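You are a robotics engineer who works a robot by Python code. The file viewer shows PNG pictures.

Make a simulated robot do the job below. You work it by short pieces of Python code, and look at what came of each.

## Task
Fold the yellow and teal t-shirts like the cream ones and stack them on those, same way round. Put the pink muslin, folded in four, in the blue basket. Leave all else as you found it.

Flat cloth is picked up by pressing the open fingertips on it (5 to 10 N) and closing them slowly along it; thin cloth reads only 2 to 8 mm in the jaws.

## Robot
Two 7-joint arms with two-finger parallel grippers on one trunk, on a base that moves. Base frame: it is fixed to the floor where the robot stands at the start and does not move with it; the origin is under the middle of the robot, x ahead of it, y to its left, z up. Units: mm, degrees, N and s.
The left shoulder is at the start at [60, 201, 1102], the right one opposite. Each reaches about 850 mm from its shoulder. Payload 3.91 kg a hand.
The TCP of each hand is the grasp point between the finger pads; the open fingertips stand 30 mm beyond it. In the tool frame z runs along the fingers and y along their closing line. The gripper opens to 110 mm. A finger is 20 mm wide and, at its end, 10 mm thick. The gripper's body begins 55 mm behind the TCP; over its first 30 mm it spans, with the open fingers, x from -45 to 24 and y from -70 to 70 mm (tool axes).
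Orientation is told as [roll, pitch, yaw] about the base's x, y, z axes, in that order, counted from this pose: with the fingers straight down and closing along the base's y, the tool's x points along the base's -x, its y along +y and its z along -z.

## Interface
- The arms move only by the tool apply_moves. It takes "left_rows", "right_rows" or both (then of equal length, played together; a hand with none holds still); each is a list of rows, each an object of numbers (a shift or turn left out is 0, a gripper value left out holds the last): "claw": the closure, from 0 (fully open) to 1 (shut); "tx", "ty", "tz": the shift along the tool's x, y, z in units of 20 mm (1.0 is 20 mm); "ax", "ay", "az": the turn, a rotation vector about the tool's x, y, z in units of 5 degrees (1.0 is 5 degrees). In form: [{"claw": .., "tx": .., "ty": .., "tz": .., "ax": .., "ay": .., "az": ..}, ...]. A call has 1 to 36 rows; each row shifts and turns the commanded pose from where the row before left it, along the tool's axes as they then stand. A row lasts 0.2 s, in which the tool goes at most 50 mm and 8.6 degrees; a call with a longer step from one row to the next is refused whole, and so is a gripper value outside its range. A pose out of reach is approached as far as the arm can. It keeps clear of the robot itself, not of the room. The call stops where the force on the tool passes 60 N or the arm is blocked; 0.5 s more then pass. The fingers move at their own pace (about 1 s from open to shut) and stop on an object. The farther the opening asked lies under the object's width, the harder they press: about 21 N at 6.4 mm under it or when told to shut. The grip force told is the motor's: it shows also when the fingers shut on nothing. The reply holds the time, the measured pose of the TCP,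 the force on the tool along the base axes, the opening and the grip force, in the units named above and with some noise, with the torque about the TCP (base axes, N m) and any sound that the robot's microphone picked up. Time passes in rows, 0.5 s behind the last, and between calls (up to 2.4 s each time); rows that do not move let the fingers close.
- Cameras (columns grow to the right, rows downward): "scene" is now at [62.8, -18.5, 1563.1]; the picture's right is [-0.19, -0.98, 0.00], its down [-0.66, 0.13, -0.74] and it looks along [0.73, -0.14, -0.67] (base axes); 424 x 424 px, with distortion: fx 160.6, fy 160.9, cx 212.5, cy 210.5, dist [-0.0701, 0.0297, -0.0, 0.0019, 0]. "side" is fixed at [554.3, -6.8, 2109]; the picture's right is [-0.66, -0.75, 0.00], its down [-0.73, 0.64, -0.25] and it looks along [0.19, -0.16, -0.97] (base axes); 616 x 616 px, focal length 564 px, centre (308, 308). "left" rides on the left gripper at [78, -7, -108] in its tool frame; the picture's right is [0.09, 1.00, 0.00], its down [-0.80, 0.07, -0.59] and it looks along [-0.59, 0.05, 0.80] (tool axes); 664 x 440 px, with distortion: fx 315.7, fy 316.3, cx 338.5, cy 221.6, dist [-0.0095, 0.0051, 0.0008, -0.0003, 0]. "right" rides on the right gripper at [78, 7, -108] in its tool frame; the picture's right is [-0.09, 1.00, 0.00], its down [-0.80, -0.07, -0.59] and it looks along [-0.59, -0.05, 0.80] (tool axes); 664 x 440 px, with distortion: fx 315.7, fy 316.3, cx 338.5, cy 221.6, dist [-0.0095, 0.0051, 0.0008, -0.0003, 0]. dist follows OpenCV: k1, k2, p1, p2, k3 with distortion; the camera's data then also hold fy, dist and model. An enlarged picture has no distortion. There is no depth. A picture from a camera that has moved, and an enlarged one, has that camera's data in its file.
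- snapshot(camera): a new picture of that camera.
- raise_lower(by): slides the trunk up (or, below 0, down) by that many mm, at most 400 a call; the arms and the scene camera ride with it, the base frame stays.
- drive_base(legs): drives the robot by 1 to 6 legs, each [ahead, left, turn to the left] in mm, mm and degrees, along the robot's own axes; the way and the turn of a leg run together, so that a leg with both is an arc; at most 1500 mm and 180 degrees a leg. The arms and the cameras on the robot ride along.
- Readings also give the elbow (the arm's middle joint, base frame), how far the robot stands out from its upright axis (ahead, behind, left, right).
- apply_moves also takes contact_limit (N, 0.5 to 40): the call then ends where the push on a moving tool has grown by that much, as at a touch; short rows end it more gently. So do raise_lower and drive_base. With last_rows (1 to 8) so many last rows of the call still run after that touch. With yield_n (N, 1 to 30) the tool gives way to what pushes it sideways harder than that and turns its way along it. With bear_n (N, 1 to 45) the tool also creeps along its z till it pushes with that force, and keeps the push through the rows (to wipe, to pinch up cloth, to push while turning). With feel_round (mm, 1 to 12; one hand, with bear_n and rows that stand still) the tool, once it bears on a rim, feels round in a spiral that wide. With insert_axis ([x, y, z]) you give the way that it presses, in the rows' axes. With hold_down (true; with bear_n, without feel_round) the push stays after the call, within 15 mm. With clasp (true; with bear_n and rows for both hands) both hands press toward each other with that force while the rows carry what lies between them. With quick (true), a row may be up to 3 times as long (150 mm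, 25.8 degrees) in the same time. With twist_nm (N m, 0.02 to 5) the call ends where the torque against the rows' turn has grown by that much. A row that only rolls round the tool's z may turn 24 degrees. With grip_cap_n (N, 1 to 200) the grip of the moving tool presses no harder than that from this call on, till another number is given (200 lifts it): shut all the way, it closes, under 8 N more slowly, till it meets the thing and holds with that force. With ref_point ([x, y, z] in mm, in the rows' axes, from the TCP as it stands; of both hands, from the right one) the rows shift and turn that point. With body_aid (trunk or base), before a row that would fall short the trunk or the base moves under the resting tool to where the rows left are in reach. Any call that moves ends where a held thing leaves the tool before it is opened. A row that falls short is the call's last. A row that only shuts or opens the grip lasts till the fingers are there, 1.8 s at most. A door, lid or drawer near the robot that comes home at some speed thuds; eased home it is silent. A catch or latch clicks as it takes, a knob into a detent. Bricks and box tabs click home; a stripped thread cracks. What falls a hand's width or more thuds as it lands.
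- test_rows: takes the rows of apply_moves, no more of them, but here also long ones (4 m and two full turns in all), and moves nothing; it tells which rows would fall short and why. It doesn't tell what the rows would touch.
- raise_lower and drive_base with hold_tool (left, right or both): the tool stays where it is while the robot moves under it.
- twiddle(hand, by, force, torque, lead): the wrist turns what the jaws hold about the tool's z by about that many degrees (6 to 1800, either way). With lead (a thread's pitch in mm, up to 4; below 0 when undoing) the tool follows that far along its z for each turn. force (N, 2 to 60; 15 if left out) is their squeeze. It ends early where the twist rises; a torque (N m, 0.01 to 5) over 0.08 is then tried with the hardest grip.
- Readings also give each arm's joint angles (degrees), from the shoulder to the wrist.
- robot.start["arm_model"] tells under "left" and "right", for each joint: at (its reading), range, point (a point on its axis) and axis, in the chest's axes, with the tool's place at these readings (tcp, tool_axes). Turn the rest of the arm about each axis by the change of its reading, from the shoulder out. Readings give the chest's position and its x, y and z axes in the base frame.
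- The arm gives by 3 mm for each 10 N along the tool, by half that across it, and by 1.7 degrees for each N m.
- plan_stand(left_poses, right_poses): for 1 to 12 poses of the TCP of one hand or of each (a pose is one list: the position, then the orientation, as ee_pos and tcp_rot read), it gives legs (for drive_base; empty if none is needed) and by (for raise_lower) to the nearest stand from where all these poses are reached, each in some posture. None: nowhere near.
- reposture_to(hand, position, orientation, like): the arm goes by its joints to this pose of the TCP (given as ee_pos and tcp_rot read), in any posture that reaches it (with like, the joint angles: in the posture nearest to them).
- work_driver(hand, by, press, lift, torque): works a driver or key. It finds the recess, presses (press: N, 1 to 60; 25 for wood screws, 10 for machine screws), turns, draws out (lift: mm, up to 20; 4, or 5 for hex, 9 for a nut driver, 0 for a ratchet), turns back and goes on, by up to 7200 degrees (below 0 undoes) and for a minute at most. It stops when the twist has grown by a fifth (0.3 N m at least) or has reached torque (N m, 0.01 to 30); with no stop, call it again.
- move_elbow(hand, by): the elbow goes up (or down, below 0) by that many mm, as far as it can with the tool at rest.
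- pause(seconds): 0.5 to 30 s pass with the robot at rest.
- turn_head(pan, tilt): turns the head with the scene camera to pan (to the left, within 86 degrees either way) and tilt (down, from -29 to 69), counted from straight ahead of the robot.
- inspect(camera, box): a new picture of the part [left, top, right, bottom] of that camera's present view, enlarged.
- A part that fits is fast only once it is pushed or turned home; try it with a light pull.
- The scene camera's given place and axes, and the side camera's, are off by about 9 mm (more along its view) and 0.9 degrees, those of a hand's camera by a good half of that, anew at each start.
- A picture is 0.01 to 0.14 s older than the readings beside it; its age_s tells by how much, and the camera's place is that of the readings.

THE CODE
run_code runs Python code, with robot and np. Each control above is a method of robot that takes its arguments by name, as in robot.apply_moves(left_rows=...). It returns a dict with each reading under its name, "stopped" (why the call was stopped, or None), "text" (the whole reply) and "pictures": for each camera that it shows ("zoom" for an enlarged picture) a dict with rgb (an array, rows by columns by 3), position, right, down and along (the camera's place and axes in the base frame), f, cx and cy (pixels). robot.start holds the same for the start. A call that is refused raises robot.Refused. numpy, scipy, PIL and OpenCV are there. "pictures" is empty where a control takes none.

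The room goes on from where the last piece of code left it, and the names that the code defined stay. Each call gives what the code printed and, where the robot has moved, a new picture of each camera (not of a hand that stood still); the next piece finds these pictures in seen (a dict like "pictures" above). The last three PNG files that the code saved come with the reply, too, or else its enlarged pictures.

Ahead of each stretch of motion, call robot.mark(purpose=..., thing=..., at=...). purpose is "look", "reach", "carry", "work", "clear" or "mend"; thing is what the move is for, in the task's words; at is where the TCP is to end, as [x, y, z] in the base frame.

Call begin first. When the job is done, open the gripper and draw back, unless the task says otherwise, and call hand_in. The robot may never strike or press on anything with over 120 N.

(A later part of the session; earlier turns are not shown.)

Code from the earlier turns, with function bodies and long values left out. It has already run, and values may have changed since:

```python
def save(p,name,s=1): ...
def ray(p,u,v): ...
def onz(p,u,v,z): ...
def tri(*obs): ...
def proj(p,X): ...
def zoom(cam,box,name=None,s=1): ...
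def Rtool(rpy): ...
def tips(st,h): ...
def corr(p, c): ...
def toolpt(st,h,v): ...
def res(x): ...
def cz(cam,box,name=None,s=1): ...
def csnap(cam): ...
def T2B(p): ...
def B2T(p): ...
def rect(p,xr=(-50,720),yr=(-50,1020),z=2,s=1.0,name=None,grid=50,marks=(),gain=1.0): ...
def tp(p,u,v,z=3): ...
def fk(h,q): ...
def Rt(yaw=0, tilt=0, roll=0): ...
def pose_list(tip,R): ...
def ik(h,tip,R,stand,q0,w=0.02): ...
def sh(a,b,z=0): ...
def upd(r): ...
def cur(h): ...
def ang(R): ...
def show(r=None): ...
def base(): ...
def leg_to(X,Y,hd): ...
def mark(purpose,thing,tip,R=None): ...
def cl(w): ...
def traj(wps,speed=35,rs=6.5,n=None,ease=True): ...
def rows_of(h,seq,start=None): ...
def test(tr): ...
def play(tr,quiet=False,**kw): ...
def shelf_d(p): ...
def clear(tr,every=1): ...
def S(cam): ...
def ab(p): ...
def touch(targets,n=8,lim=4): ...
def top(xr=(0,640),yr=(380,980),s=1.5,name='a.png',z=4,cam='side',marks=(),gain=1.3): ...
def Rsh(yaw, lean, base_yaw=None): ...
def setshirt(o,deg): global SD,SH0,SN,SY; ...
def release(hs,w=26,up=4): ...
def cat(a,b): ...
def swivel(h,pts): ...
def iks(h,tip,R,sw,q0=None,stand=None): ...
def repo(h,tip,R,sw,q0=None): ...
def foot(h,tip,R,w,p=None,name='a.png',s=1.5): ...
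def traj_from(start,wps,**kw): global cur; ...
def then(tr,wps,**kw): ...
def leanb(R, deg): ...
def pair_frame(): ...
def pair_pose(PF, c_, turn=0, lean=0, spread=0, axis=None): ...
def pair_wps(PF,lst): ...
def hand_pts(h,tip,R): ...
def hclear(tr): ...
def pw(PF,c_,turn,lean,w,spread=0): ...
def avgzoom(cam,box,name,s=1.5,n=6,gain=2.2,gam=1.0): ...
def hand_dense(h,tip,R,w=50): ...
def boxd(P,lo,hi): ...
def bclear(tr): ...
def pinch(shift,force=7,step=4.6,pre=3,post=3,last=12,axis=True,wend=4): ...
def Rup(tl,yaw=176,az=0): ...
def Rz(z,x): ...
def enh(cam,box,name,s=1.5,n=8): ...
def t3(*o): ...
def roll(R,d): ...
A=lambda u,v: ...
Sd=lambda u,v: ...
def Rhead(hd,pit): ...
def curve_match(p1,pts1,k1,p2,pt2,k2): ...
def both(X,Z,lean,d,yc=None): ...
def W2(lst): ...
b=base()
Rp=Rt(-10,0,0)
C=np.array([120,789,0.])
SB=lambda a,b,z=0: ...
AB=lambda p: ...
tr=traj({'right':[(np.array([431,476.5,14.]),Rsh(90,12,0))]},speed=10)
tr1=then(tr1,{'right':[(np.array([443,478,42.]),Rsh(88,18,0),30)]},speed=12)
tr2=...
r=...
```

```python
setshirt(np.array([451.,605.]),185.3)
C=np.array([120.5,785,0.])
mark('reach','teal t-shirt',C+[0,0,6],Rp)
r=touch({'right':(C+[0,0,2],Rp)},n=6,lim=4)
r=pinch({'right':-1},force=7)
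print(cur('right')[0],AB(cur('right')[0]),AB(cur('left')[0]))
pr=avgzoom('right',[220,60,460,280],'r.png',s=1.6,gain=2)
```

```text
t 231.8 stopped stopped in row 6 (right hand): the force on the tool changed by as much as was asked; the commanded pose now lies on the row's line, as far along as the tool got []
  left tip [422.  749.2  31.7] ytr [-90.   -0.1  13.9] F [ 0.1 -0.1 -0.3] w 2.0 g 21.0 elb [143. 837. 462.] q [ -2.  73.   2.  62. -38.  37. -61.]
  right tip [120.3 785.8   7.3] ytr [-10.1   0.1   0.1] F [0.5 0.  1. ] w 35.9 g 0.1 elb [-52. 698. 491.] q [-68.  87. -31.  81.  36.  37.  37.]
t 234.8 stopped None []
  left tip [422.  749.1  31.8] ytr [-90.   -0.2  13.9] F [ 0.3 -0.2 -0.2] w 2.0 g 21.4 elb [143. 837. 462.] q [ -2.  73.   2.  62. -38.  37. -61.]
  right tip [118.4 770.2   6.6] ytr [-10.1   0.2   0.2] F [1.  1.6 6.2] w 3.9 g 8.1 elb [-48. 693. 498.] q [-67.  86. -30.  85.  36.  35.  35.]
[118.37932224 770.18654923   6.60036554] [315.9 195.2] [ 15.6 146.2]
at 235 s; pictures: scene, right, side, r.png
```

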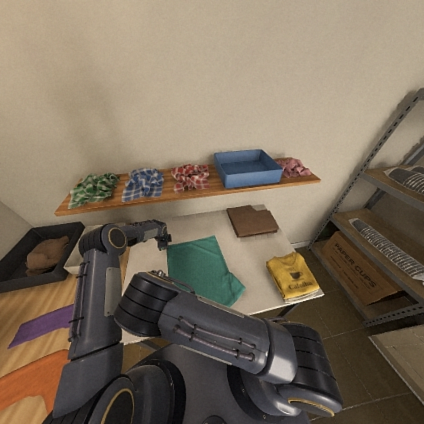

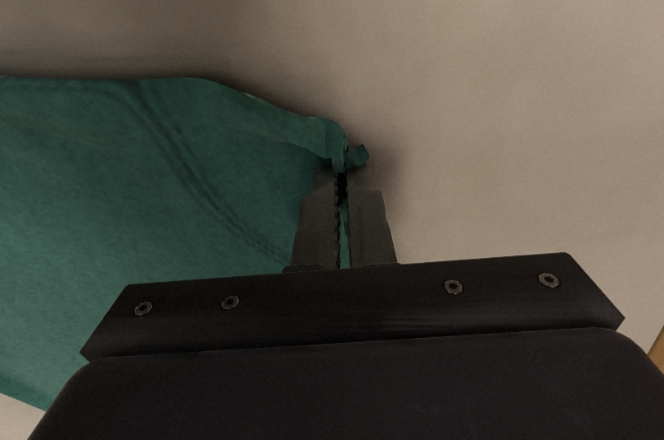

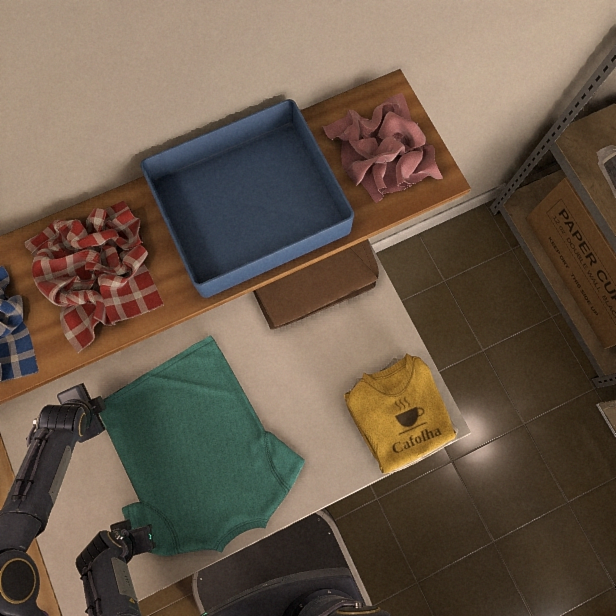

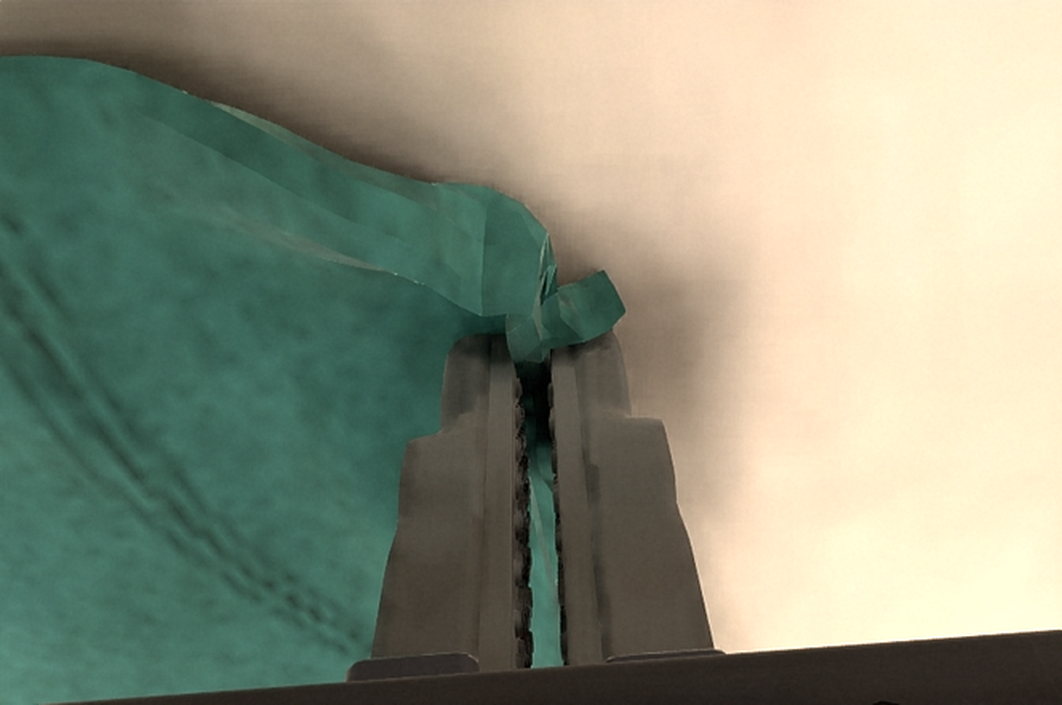

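```python
wl=[];wr=[]
for th in (30,60,90,120,150,180):
    c_,s_=np.cos(np.radians(th)),np.sin(np.radians(th)); u=th/180
    wl.append((SB(14,80+65*c_,max(12+46*s_+12*u,36 if th<90 else 0)),Rsh(-90+185*u,14+9*s_,0)))
    Rr_=Rsh(-10+22*u,35*max(0,(u-.25)/.75),95)
    wr.append((SB(316,81+112*c_,7+82*s_+21*u),Rr_))
tr=traj({'left':wl,'right':wr},speed=22,rs=7.5)
print(len(tr['left']),test(tr)); clear(tr)
print(wl[-1][0],wr[-1][0],wr[-1][1].round(2))
```

```text
27 rows: every row is in reach
27 True
left wrist-shelf 108 forearm-shelf 108 ik err 0.0 q end [-28.  91. -39.  43.  22.  45. 107.] elbow [116. 664. 414.] wrist [379. 619. 252.]
right wrist-shelf 280 forearm-shelf 280 ik err 0.0 q end [ 16.  60.   9. 112.  24.  15. -47.] elbow [ 99. 277. 497.] wrist [151. 411. 220.]
wrist-wrist 220 elbows 231
[435.67429541 618.64268225  24.        ] [139.21448358 544.94342872  28.        ] [[-0.98 -0.19 -0.05]
 [-0.19  0.8   0.57]
 [-0.07  0.57 -0.82]]
at 235 s; pictures: scene, side
```

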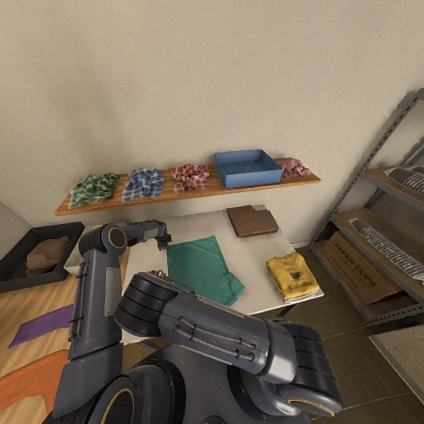

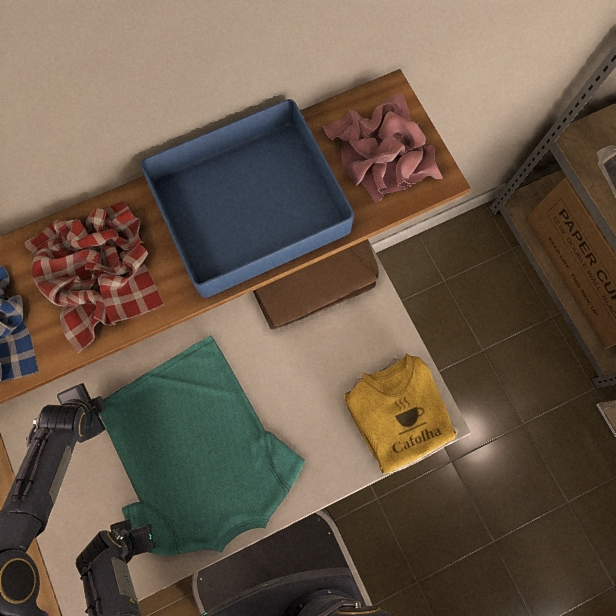

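```python
mark('work','teal t-shirt',*wr[-1])
r=play(tr)
top(xr=(-50,500),yr=(300,950),s=1.6,name='a.png',z=8)
top(xr=(-50,500),yr=(300,950),s=1.6,name='b.png',cam='scene',z=8)
```

```text
t 241.4 stopped None []
  left tip [435.8 616.8  24.7] ytr [ 94.6  -1.2 -14. ] F [0.4 0.  0.4] w 2.0 g 21.5 elb [115. 661. 421.] q [-29.  90. -40.  45.  22.  44. 106.]
  right tip [139.5 544.1  24.8] ytr [11.1  3.9 34.8] F [-0.  -0.3 -0.8] w 3.9 g 7.9 elb [100. 276. 496.] q [ 16.  60.   9. 112.  24.  15. -47.]
at 242 s; pictures: scene, right, left, side, a.png, b.png
```

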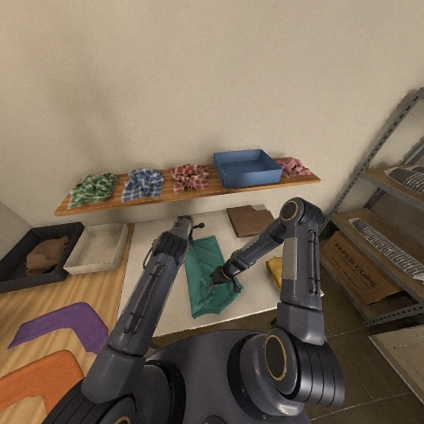

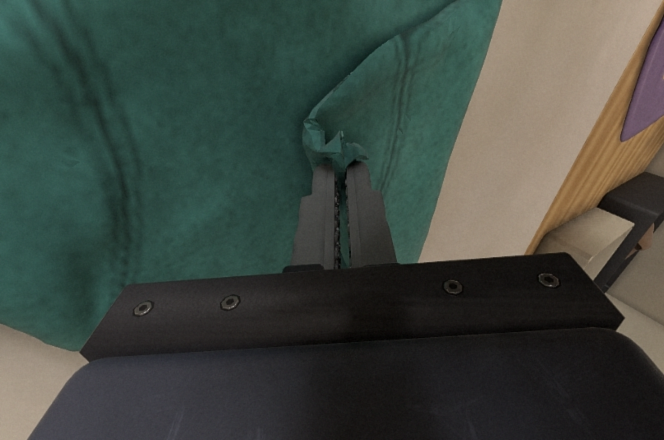

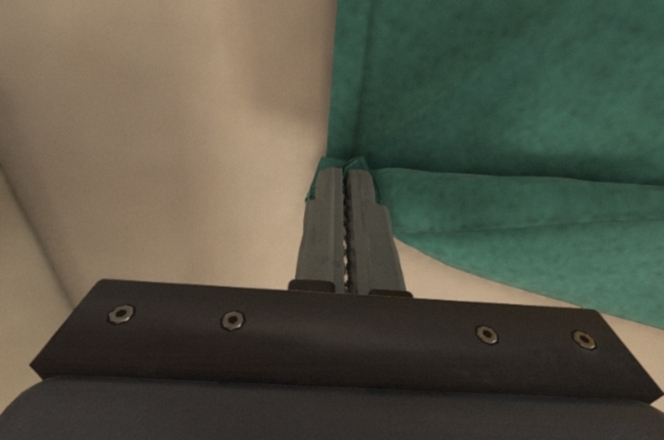

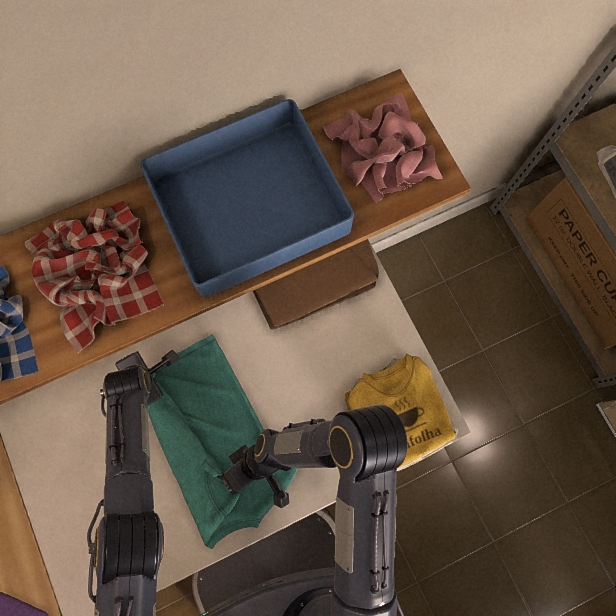

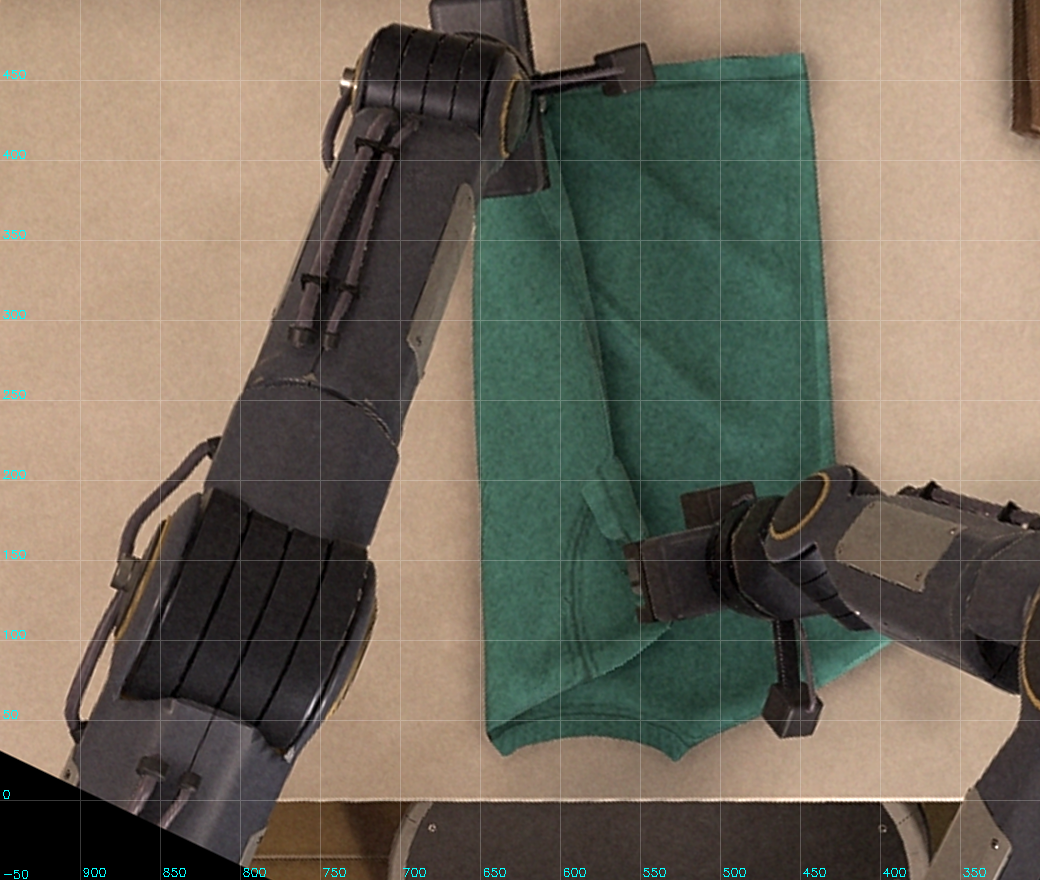

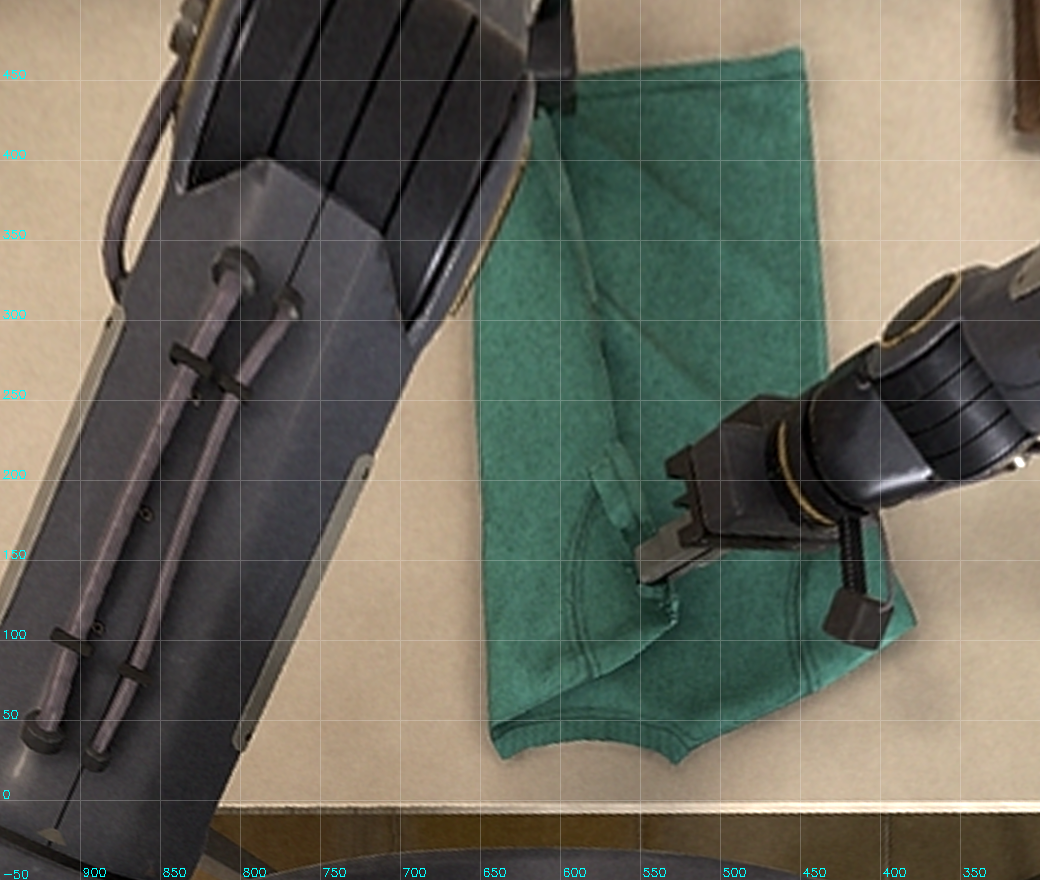

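```python
pl=avgzoom('left',[250,90,550,290],'l.png',s=1.8,gain=2.2)
pd=avgzoom('side',[110,335,210,435],'d.png',s=1.5,gain=2)
ps=avgzoom('scene',[165,220,225,280],'s.png',s=2,gain=2)
```

```text
at 242 s; pictures: l.png, d.png, s.png
```

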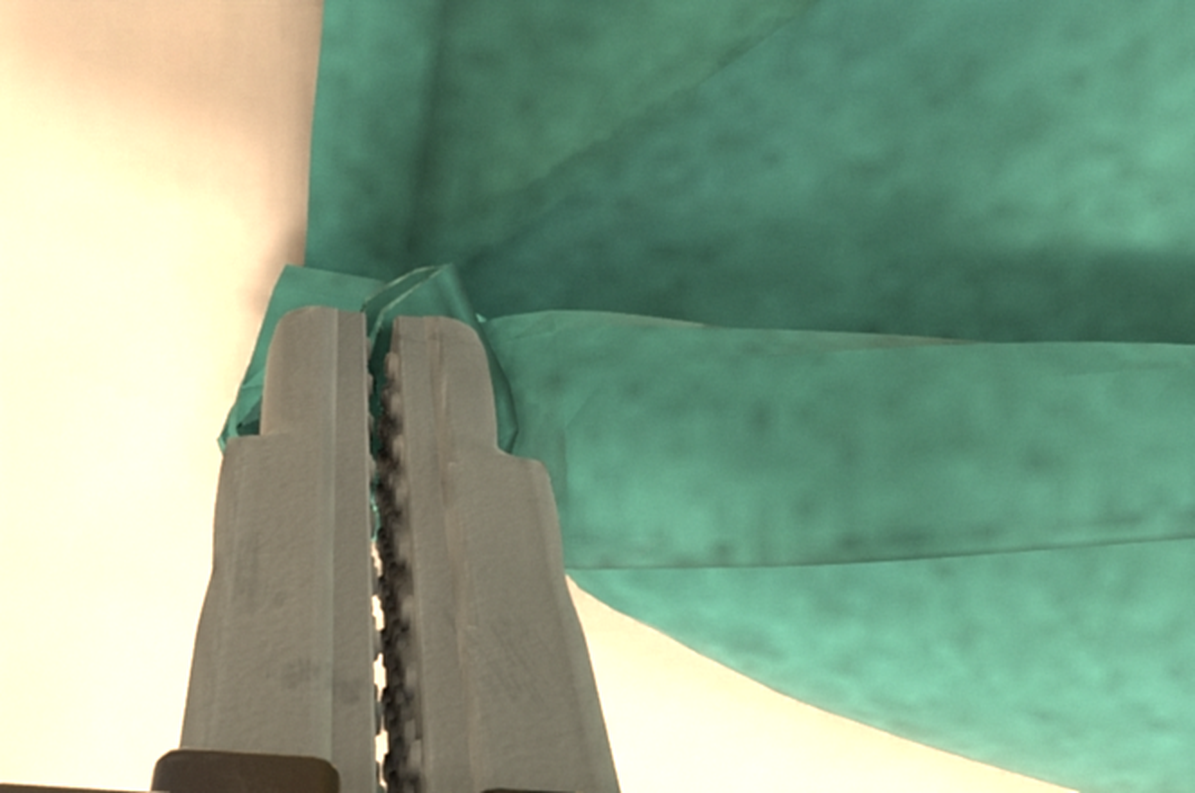

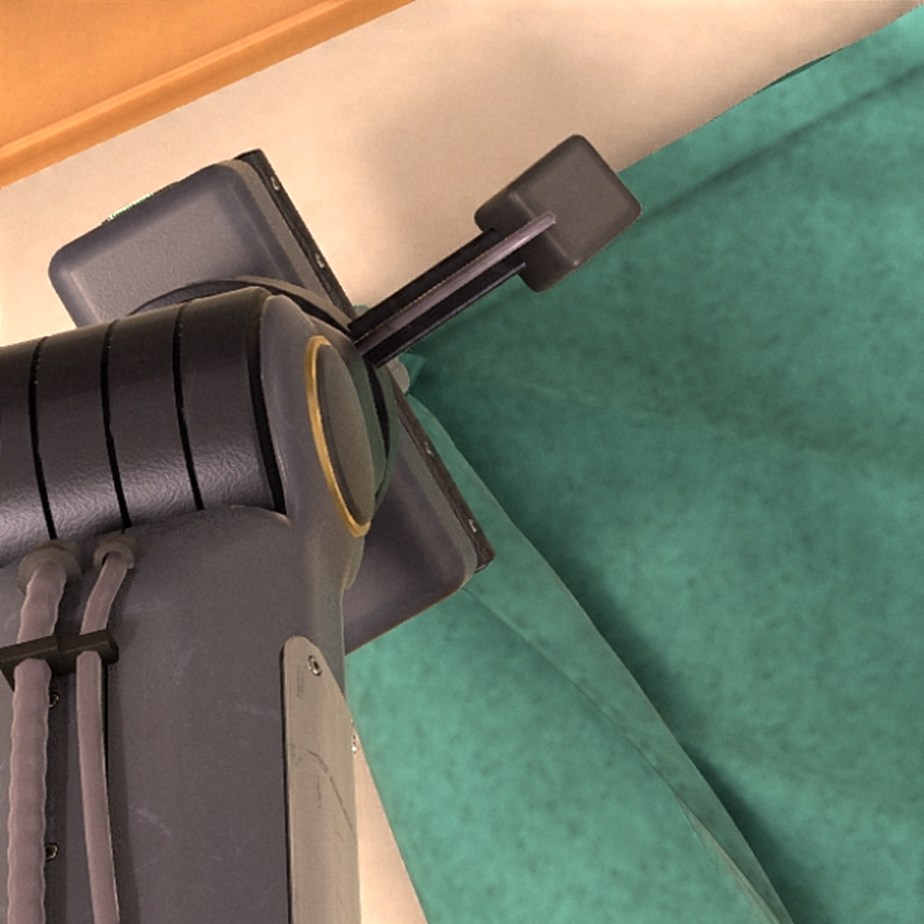

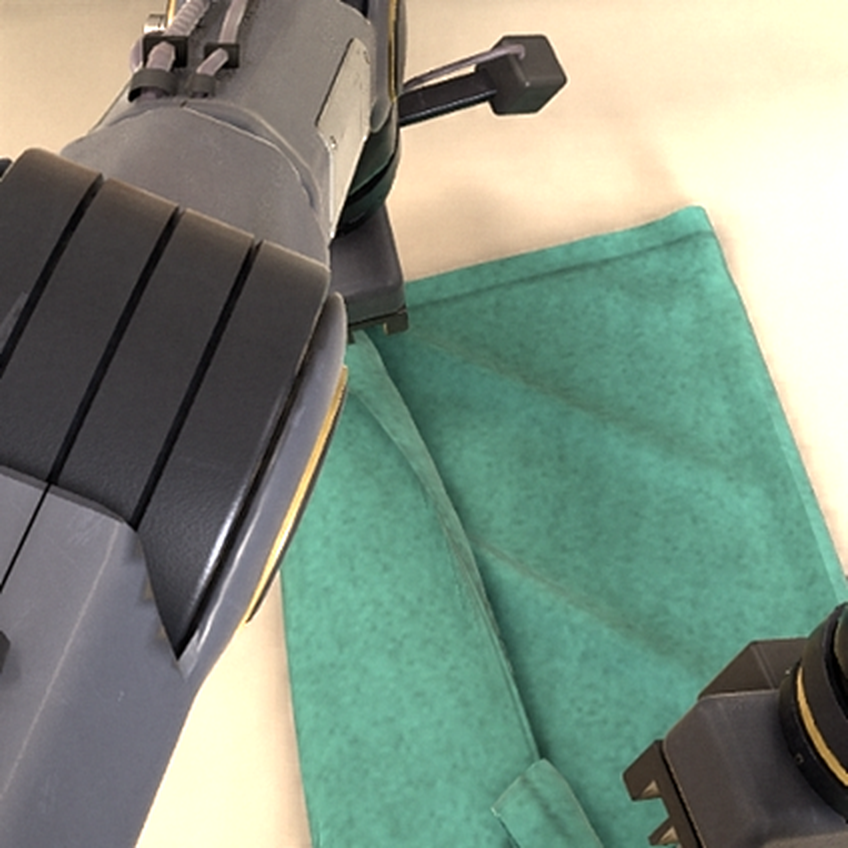

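```python
setshirt(np.array([451.,601.]),182.8)
print(AB(cur('left')[0]),AB(cur('right')[0]))
wl=[(SB(18,35,62),Rsh(94,22,0)),(SB(22,66,98),Rsh(92,28,0)),(SB(20,88,88),Rsh(88,28,0))]
wr=[(SB(314,-22,48),Rsh(10,32,95)),(SB(314,5,72),Rsh(8,28,95)),(SB(314,28,84),Rsh(6,24,95))]
for a,b in zip(wl,wr): print(np.linalg.norm(a[0]-b[0]))
tr=traj({'left':wl,'right':wr},speed=18,rs=6)
clear(tr)
if test(tr):
    mark('mend','teal t-shirt',*wl[-1])
    r=play(tr)
    pl=avgzoom('left',[200,40,600,300],'l.png',s=1.6,gain=2.2)
    top(xr=(-50,500),yr=(300,950),s=1.6,name='a.png',z=8)
    ps=avgzoom('scene',[160,215,260,315],'s.png',s=2,gain=1.8)
```

```text
[14.4 16.5] [313.9 -41.6]
301.76315215744955
299.43446695395636
300.08665415176336
left wrist-shelf 109 forearm-shelf 109 ik err 0.0 q end [-31.  73. -35.  74.  19.  17.  91.] elbow [ 96. 692. 516.] wrist [316. 688. 296.]
right wrist-shelf 280 forearm-shelf 280 ik err 0.0 q end [-17.  53.  -5. 115.  32.  15. -22.] elbow [ 75. 417. 586.] wrist [144. 518. 299.]
wrist-wrist 242 elbows 284
9 rows: every row is in reach
t 244.8 stopped None []
  left tip [426.  688.5  87.7] ytr [ 88.8   0.9 -27.9] F [ 0.2 -0.  -0.3] w 2.0 g 21.0 elb [ 95. 691. 519.] q [-31.  73. -36.  75.  20.  17.  91.]
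  right tip [136.2 614.5  84.3] ytr [ 5.6  0.4 23.8] F [ 0.1 -0.5 -1.1] w 3.9 g 7.4 elb [ 75. 419. 588.] q [-18.  53.  -5. 116.  32.  15. -22.]
at 245 s; pictures: scene, right, left, side, l.png, a.png, s.png
```

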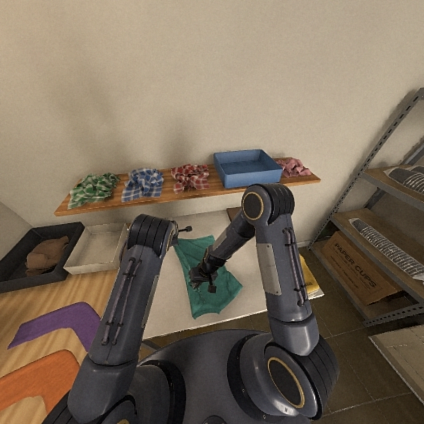

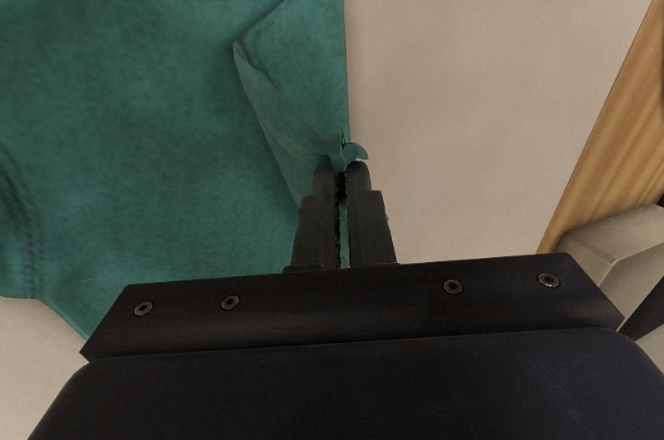

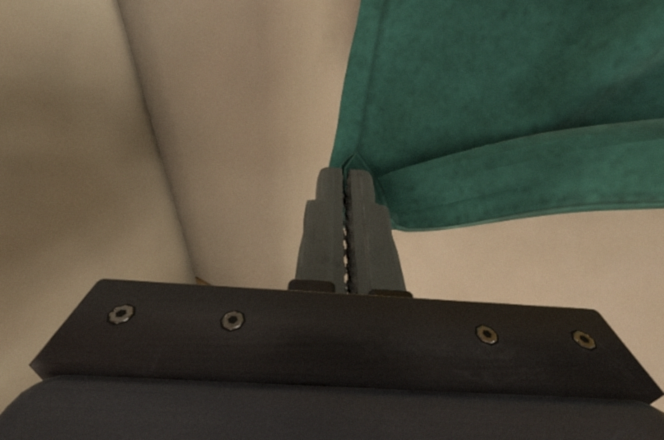

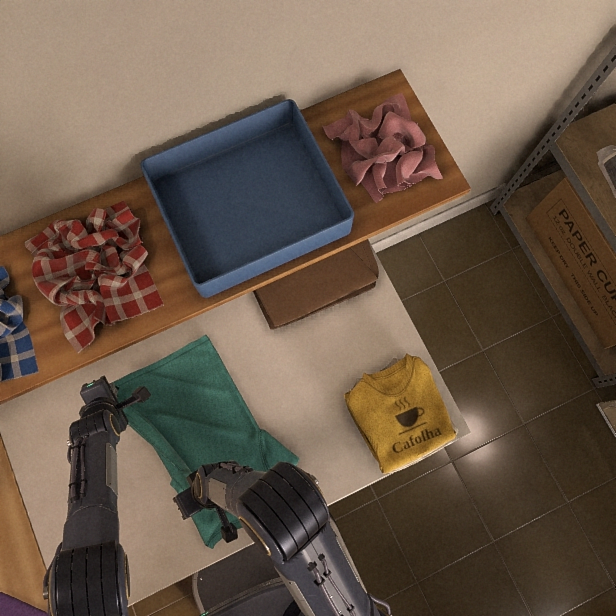

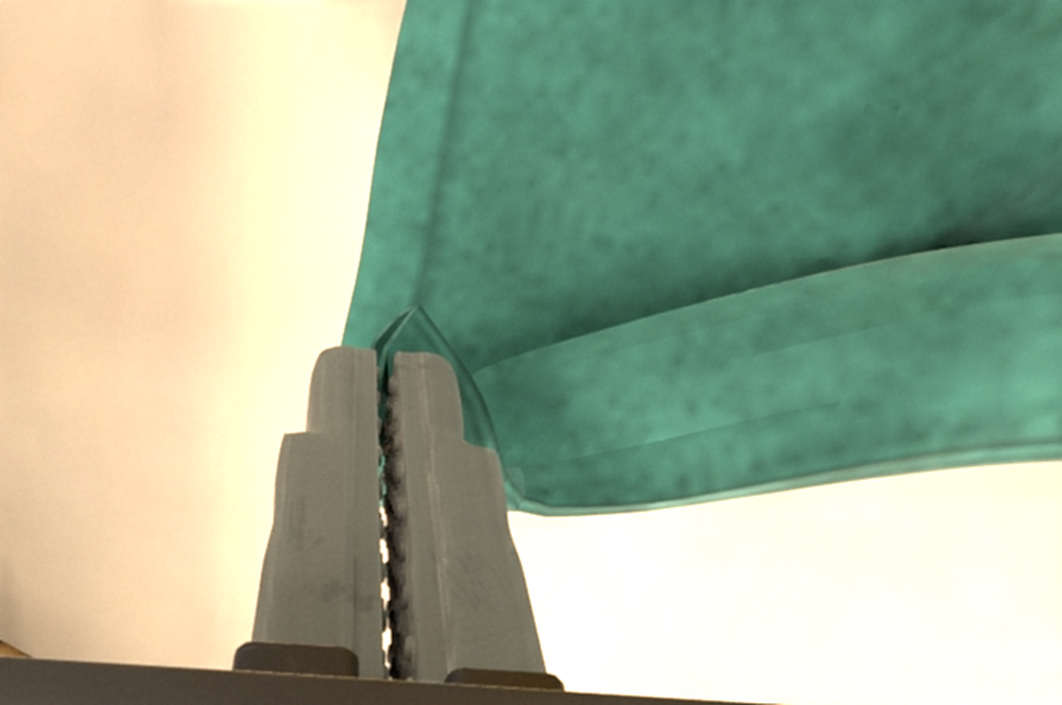

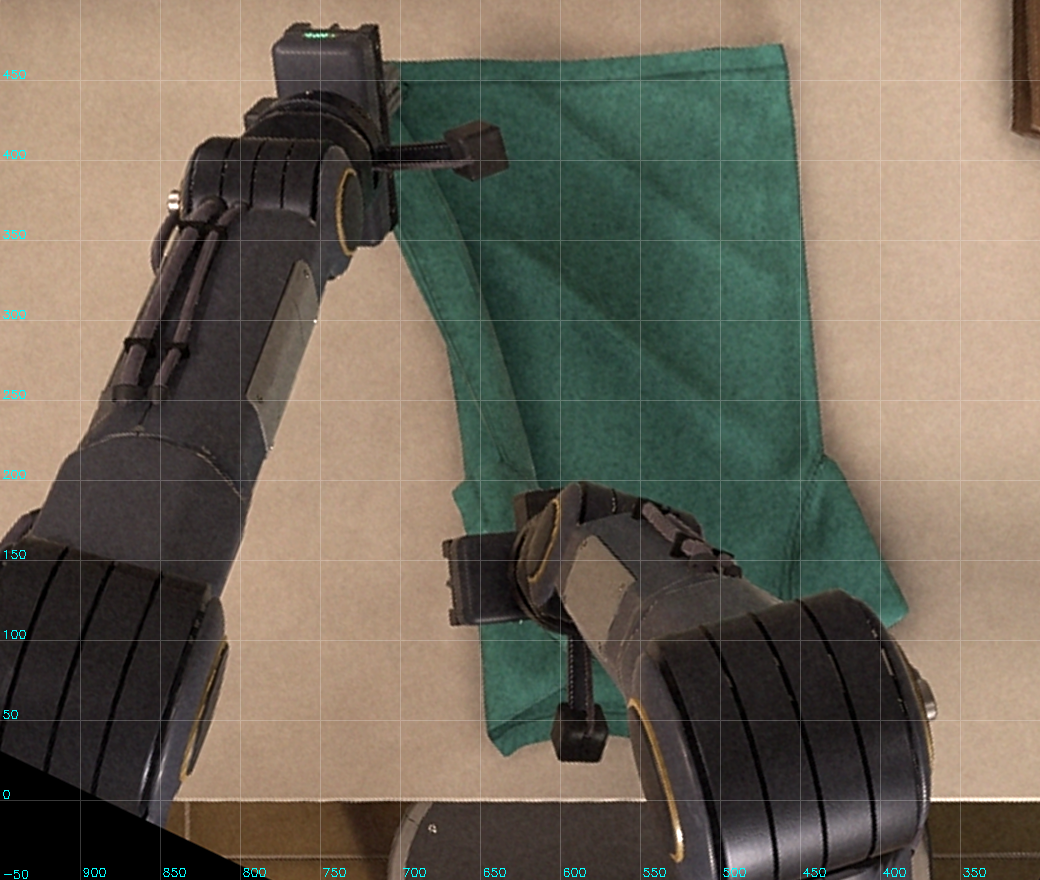

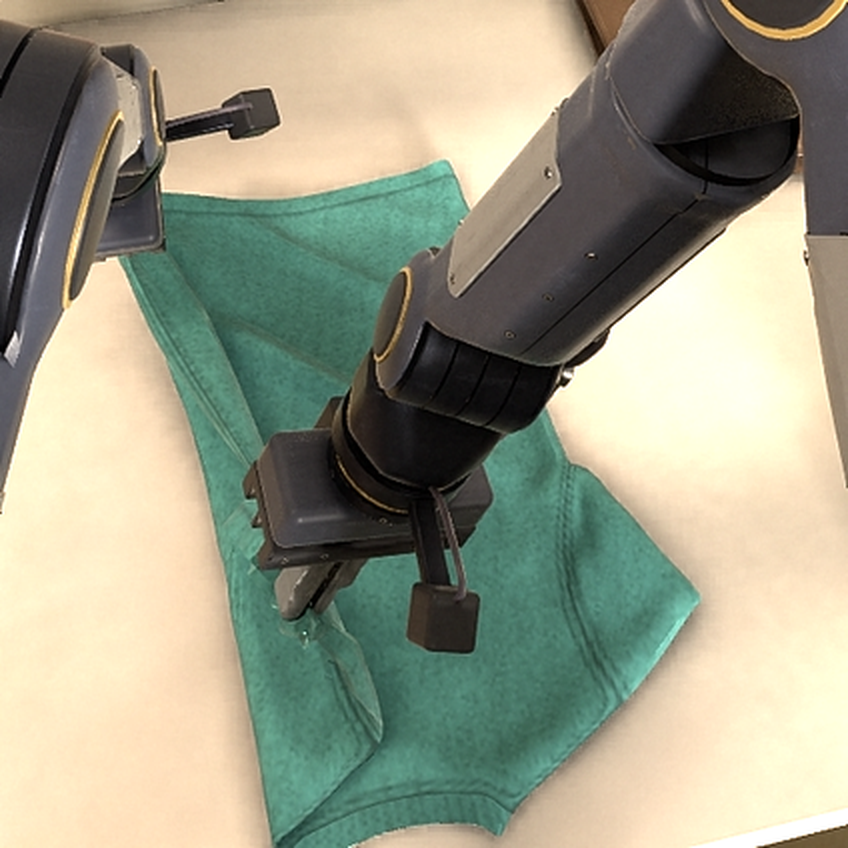

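```python
setshirt(np.array([457.,613.]),184.5)
print(AB(cur('left')[0]),AB(cur('right')[0]))
wl=[(SB(22,88,80),Rsh(45,26,0)),(SB(19,104,68),Rsh(0,24,0)),(SB(16,122,54),Rsh(-45,19,0)),(SB(13,143,32),Rsh(-86,12,0))]
wr=[(SB(315,62,112),Rsh(4,18,95)),(SB(316,108,104),Rsh(0,10,95)),(SB(316,150,72),Rsh(-4,4,95)),(SB(316,186,38),Rsh(-8,0,95))]
for a,b in zip(wl,wr): print(np.linalg.norm(a[0]-b[0]))
tr=traj({'left':wl,'right':wr},speed=20,rs=8)
clear(tr)
if test(tr):
    mark('mend','teal t-shirt',*wl[-1])
    r=play(tr)
    top(xr=(-50,500),yr=(300,950),s=1.6,name='a.png',z=6)
    ps=avgzoom('scene',[140,215,260,335],'s.png',s=2,gain=1.8)
```

```text
[25.  77.7] [319.7  26.7]
295.8868026796734
299.2006016036732
301.8410177560366
306.0947565705758
left wrist-shelf 102 forearm-shelf 99 ik err 0.0 q end [  1.  76.   6.  54. -39.  44. -61.] elbow [146. 846. 441.] wrist [384. 754. 262.]
right wrist-shelf 274 forearm-shelf 274 ik err 0.0 q end [-66.  82. -31.  83.  33.  39.  35.] elbow [-48. 684. 515.] wrist [127. 774. 273.]
wrist-wrist 213 elbows 244
24 rows: every row is in reach
t 251.1 stopped None []
  left tip [433.1 754.8  31.7] ytr [-86.3   1.   12.2] F [ 0.2 -0.  -0.1] w 2.0 g 20.8 elb [146. 848. 446.] q [  1.  76.   7.  56. -40.  43. -60.]
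  right tip [126.8 773.6  38.6] ytr [-7.6 -0.2  0.1] F [ 0.2 -0.1 -0.3] w 3.9 g 8.2 elb [-50. 684. 518.] q [-67.  82. -31.  84.  34.  39.  34.]
at 251 s; pictures: scene, right, left, side, a.png, s.png
```

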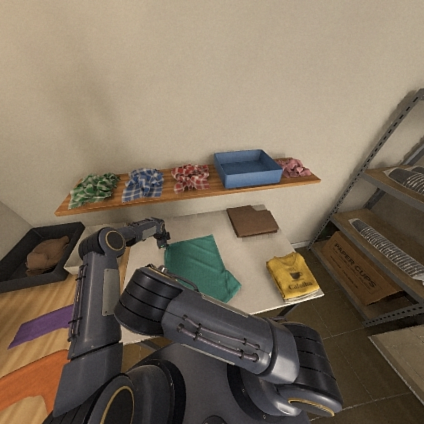

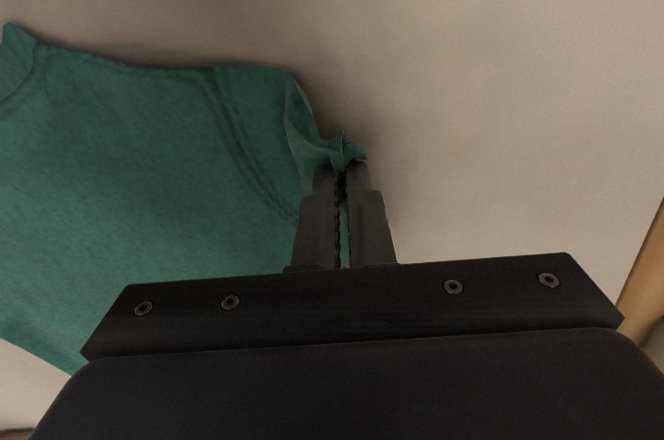

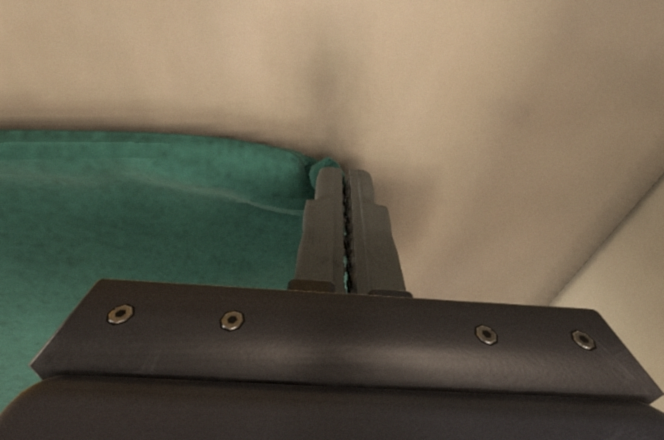

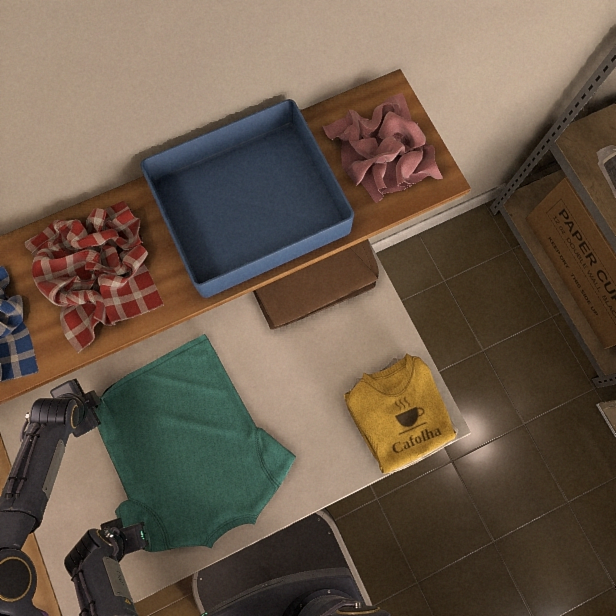

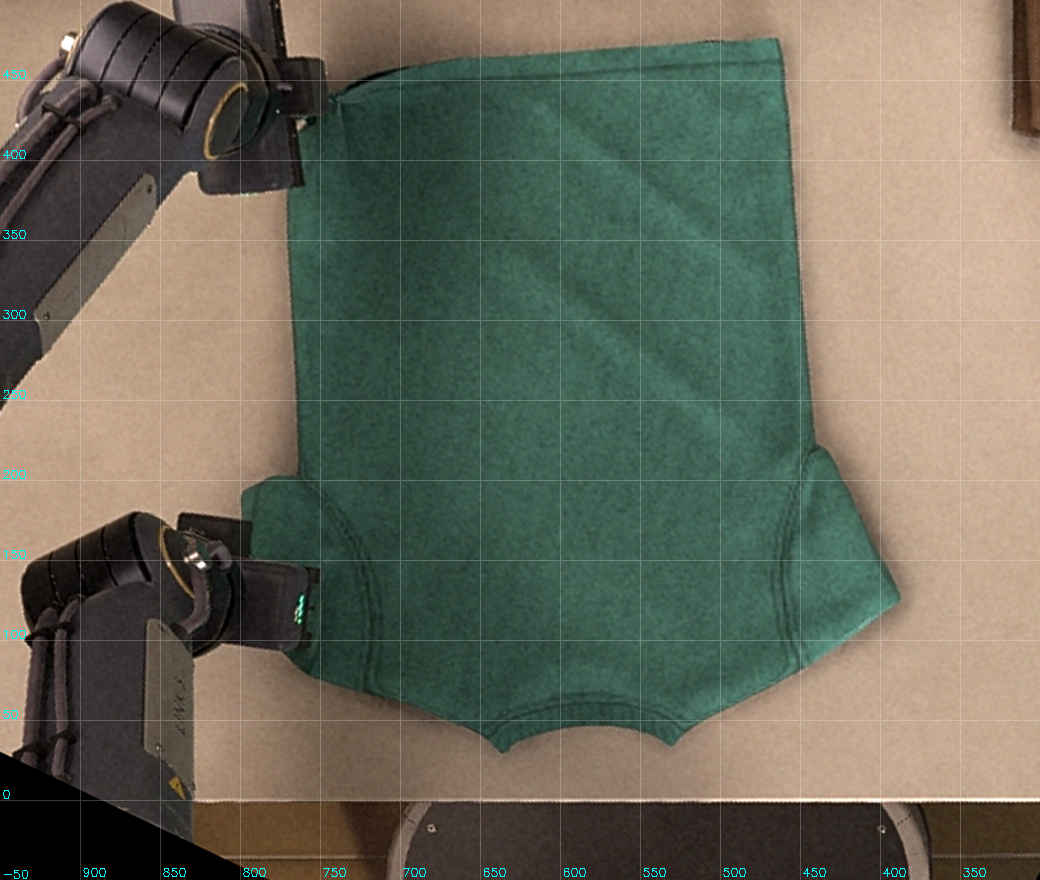

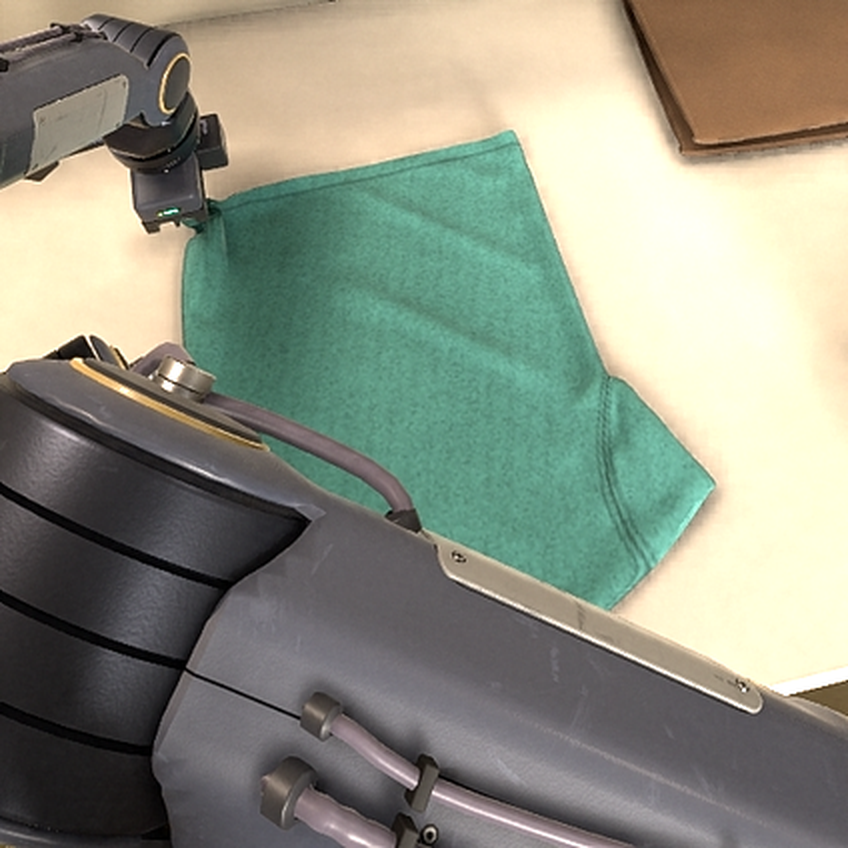

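```python
pl=avgzoom('left',[240,110,400,230],'l.png',s=1.6,gain=2.2)
ps=avgzoom('scene',[152,232,182,262],'s.png',s=2,gain=1.8)
pd=avgzoom('side',[75,380,135,440],'d.png',s=1.3,gain=2)
```

```text
at 251 s; pictures: l.png, s.png, d.png
```

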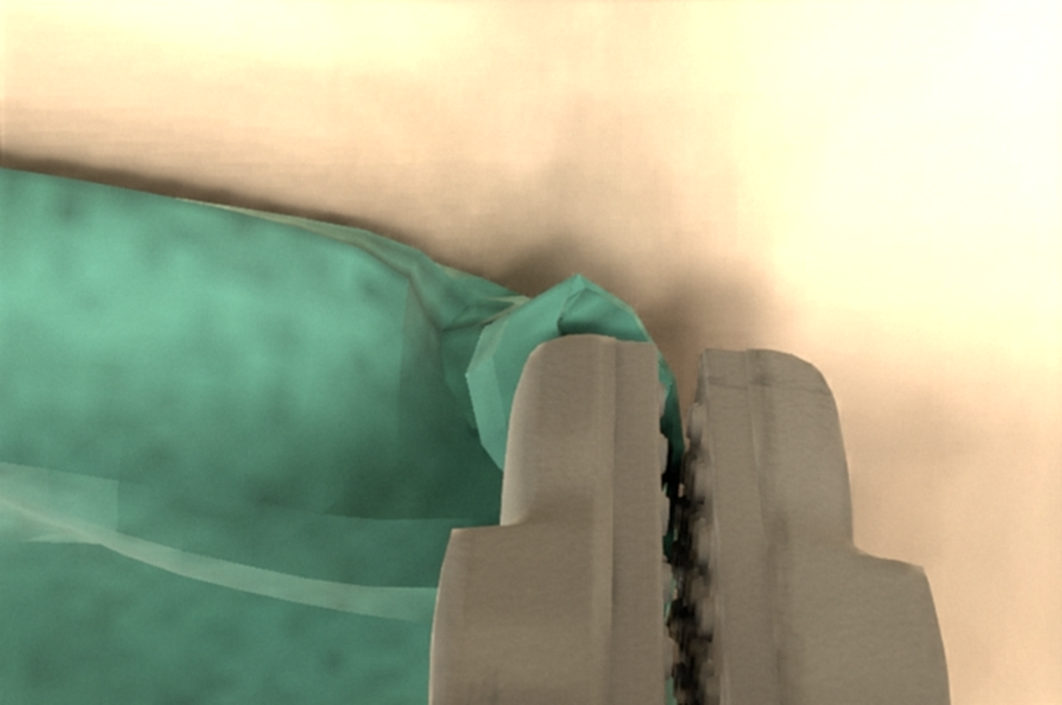

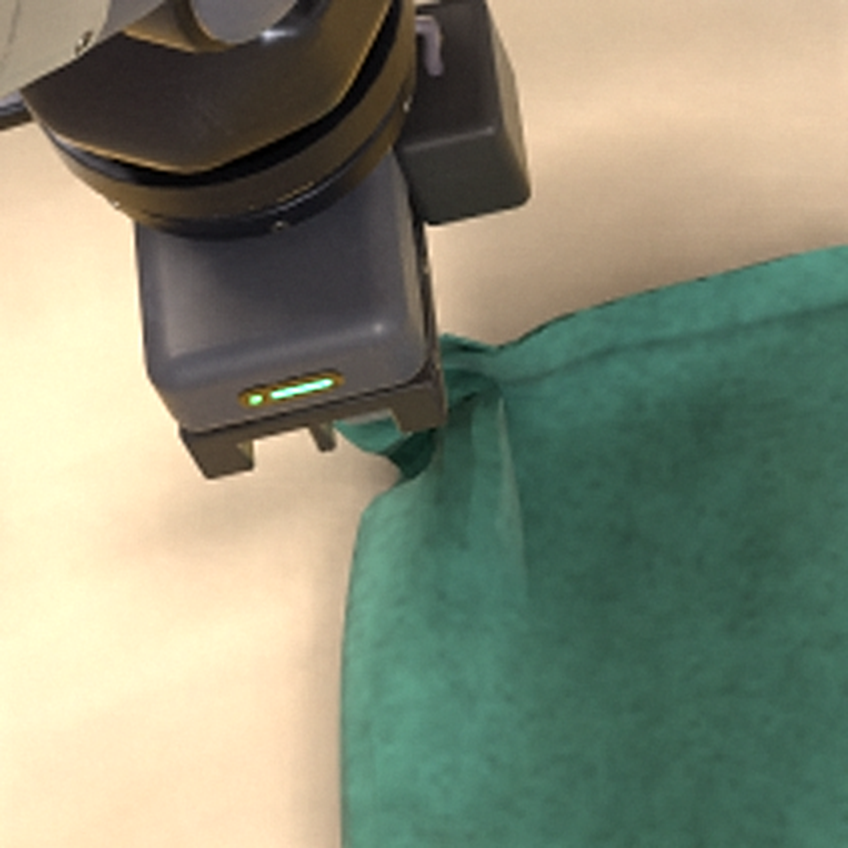

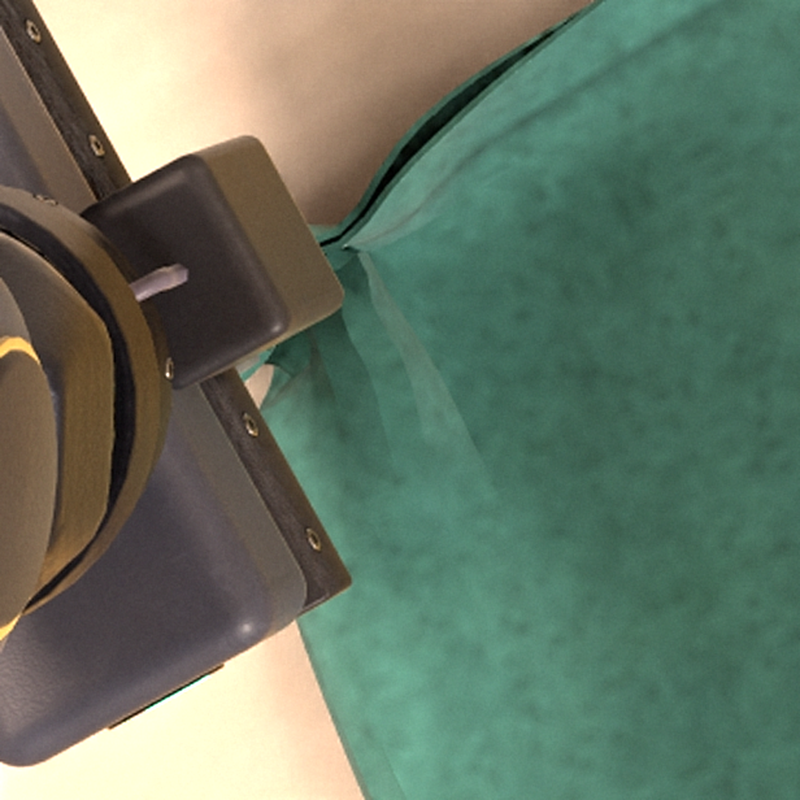

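```python
from scipy.spatial.transform import Rotation as RO
setshirt(np.array([463.,621.]),184.9)
print(AB(cur('left')[0]),AB(cur('right')[0]))
ax_=SB(0,0)-SB(100,0); ax_/=np.linalg.norm(ax_)
def rollA(R,d): return RO.from_rotvec(ax_*np.radians(d)).as_matrix()@R
def bodymin(tip,R):
    pts=[tip+R@np.array([x,y,z]) for x in(-45,24) for y in(-70,70) for z in(-85,-115)]+[tip+R@np.array([x,y,-138.]) for x in (-62,98) for y in(-20,20)]
    return min(p[2] for p in pts)
wl=[(SB(16,b_,z_),rollA(Rsh(-85,l_,5),r_)) for b_,z_,l_,r_ in [(112,46,17,10),(84,62,23,22),(60,54,27,36),(42,39,30,48)]]
wr=[(SB(320,b_,z_),Rsh(y_,l_,95)) for b_,z_,y_,l_ in [(140,74,-4,4),(86,110,2,16),(36,78,8,30),(-12,28,12,42)]]
for a,b in zip(wl,wr): print(np.linalg.norm(a[0]-b[0]),bodymin(*a),bodymin(*b))
tr=traj({'left':wl,'right':wr},speed=18,rs=6)
clear(tr); print(test(tr))
```

```text
[ 18.4 135.9] [322.  180.8]
306.56810010175553 98.05391815305143 153.47905411682137
307.77264335869756 92.26487959875438 171.7899133400382
305.88886870888257 63.00746026641042 116.03209413035191
308.95468923452194 31.261359147691827 42.72018340191308
left wrist-shelf 103 forearm-shelf 99 ik err 0.0 q end [-27. 107. -19.  21. -58.  72. -43.] elbow [104. 641. 325.] wrist [339. 501. 175.]
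right wrist-shelf 275 forearm-shelf 275 ik err 0.0 q end [ 20.  66.  15. 109.  24.  17. -48.] elbow [106. 263. 464.] wrist [159. 425. 203.]
wrist-wrist 198 elbows 250
16 rows: every row is in reach
True
at 251 s; pictures: scene, side
```

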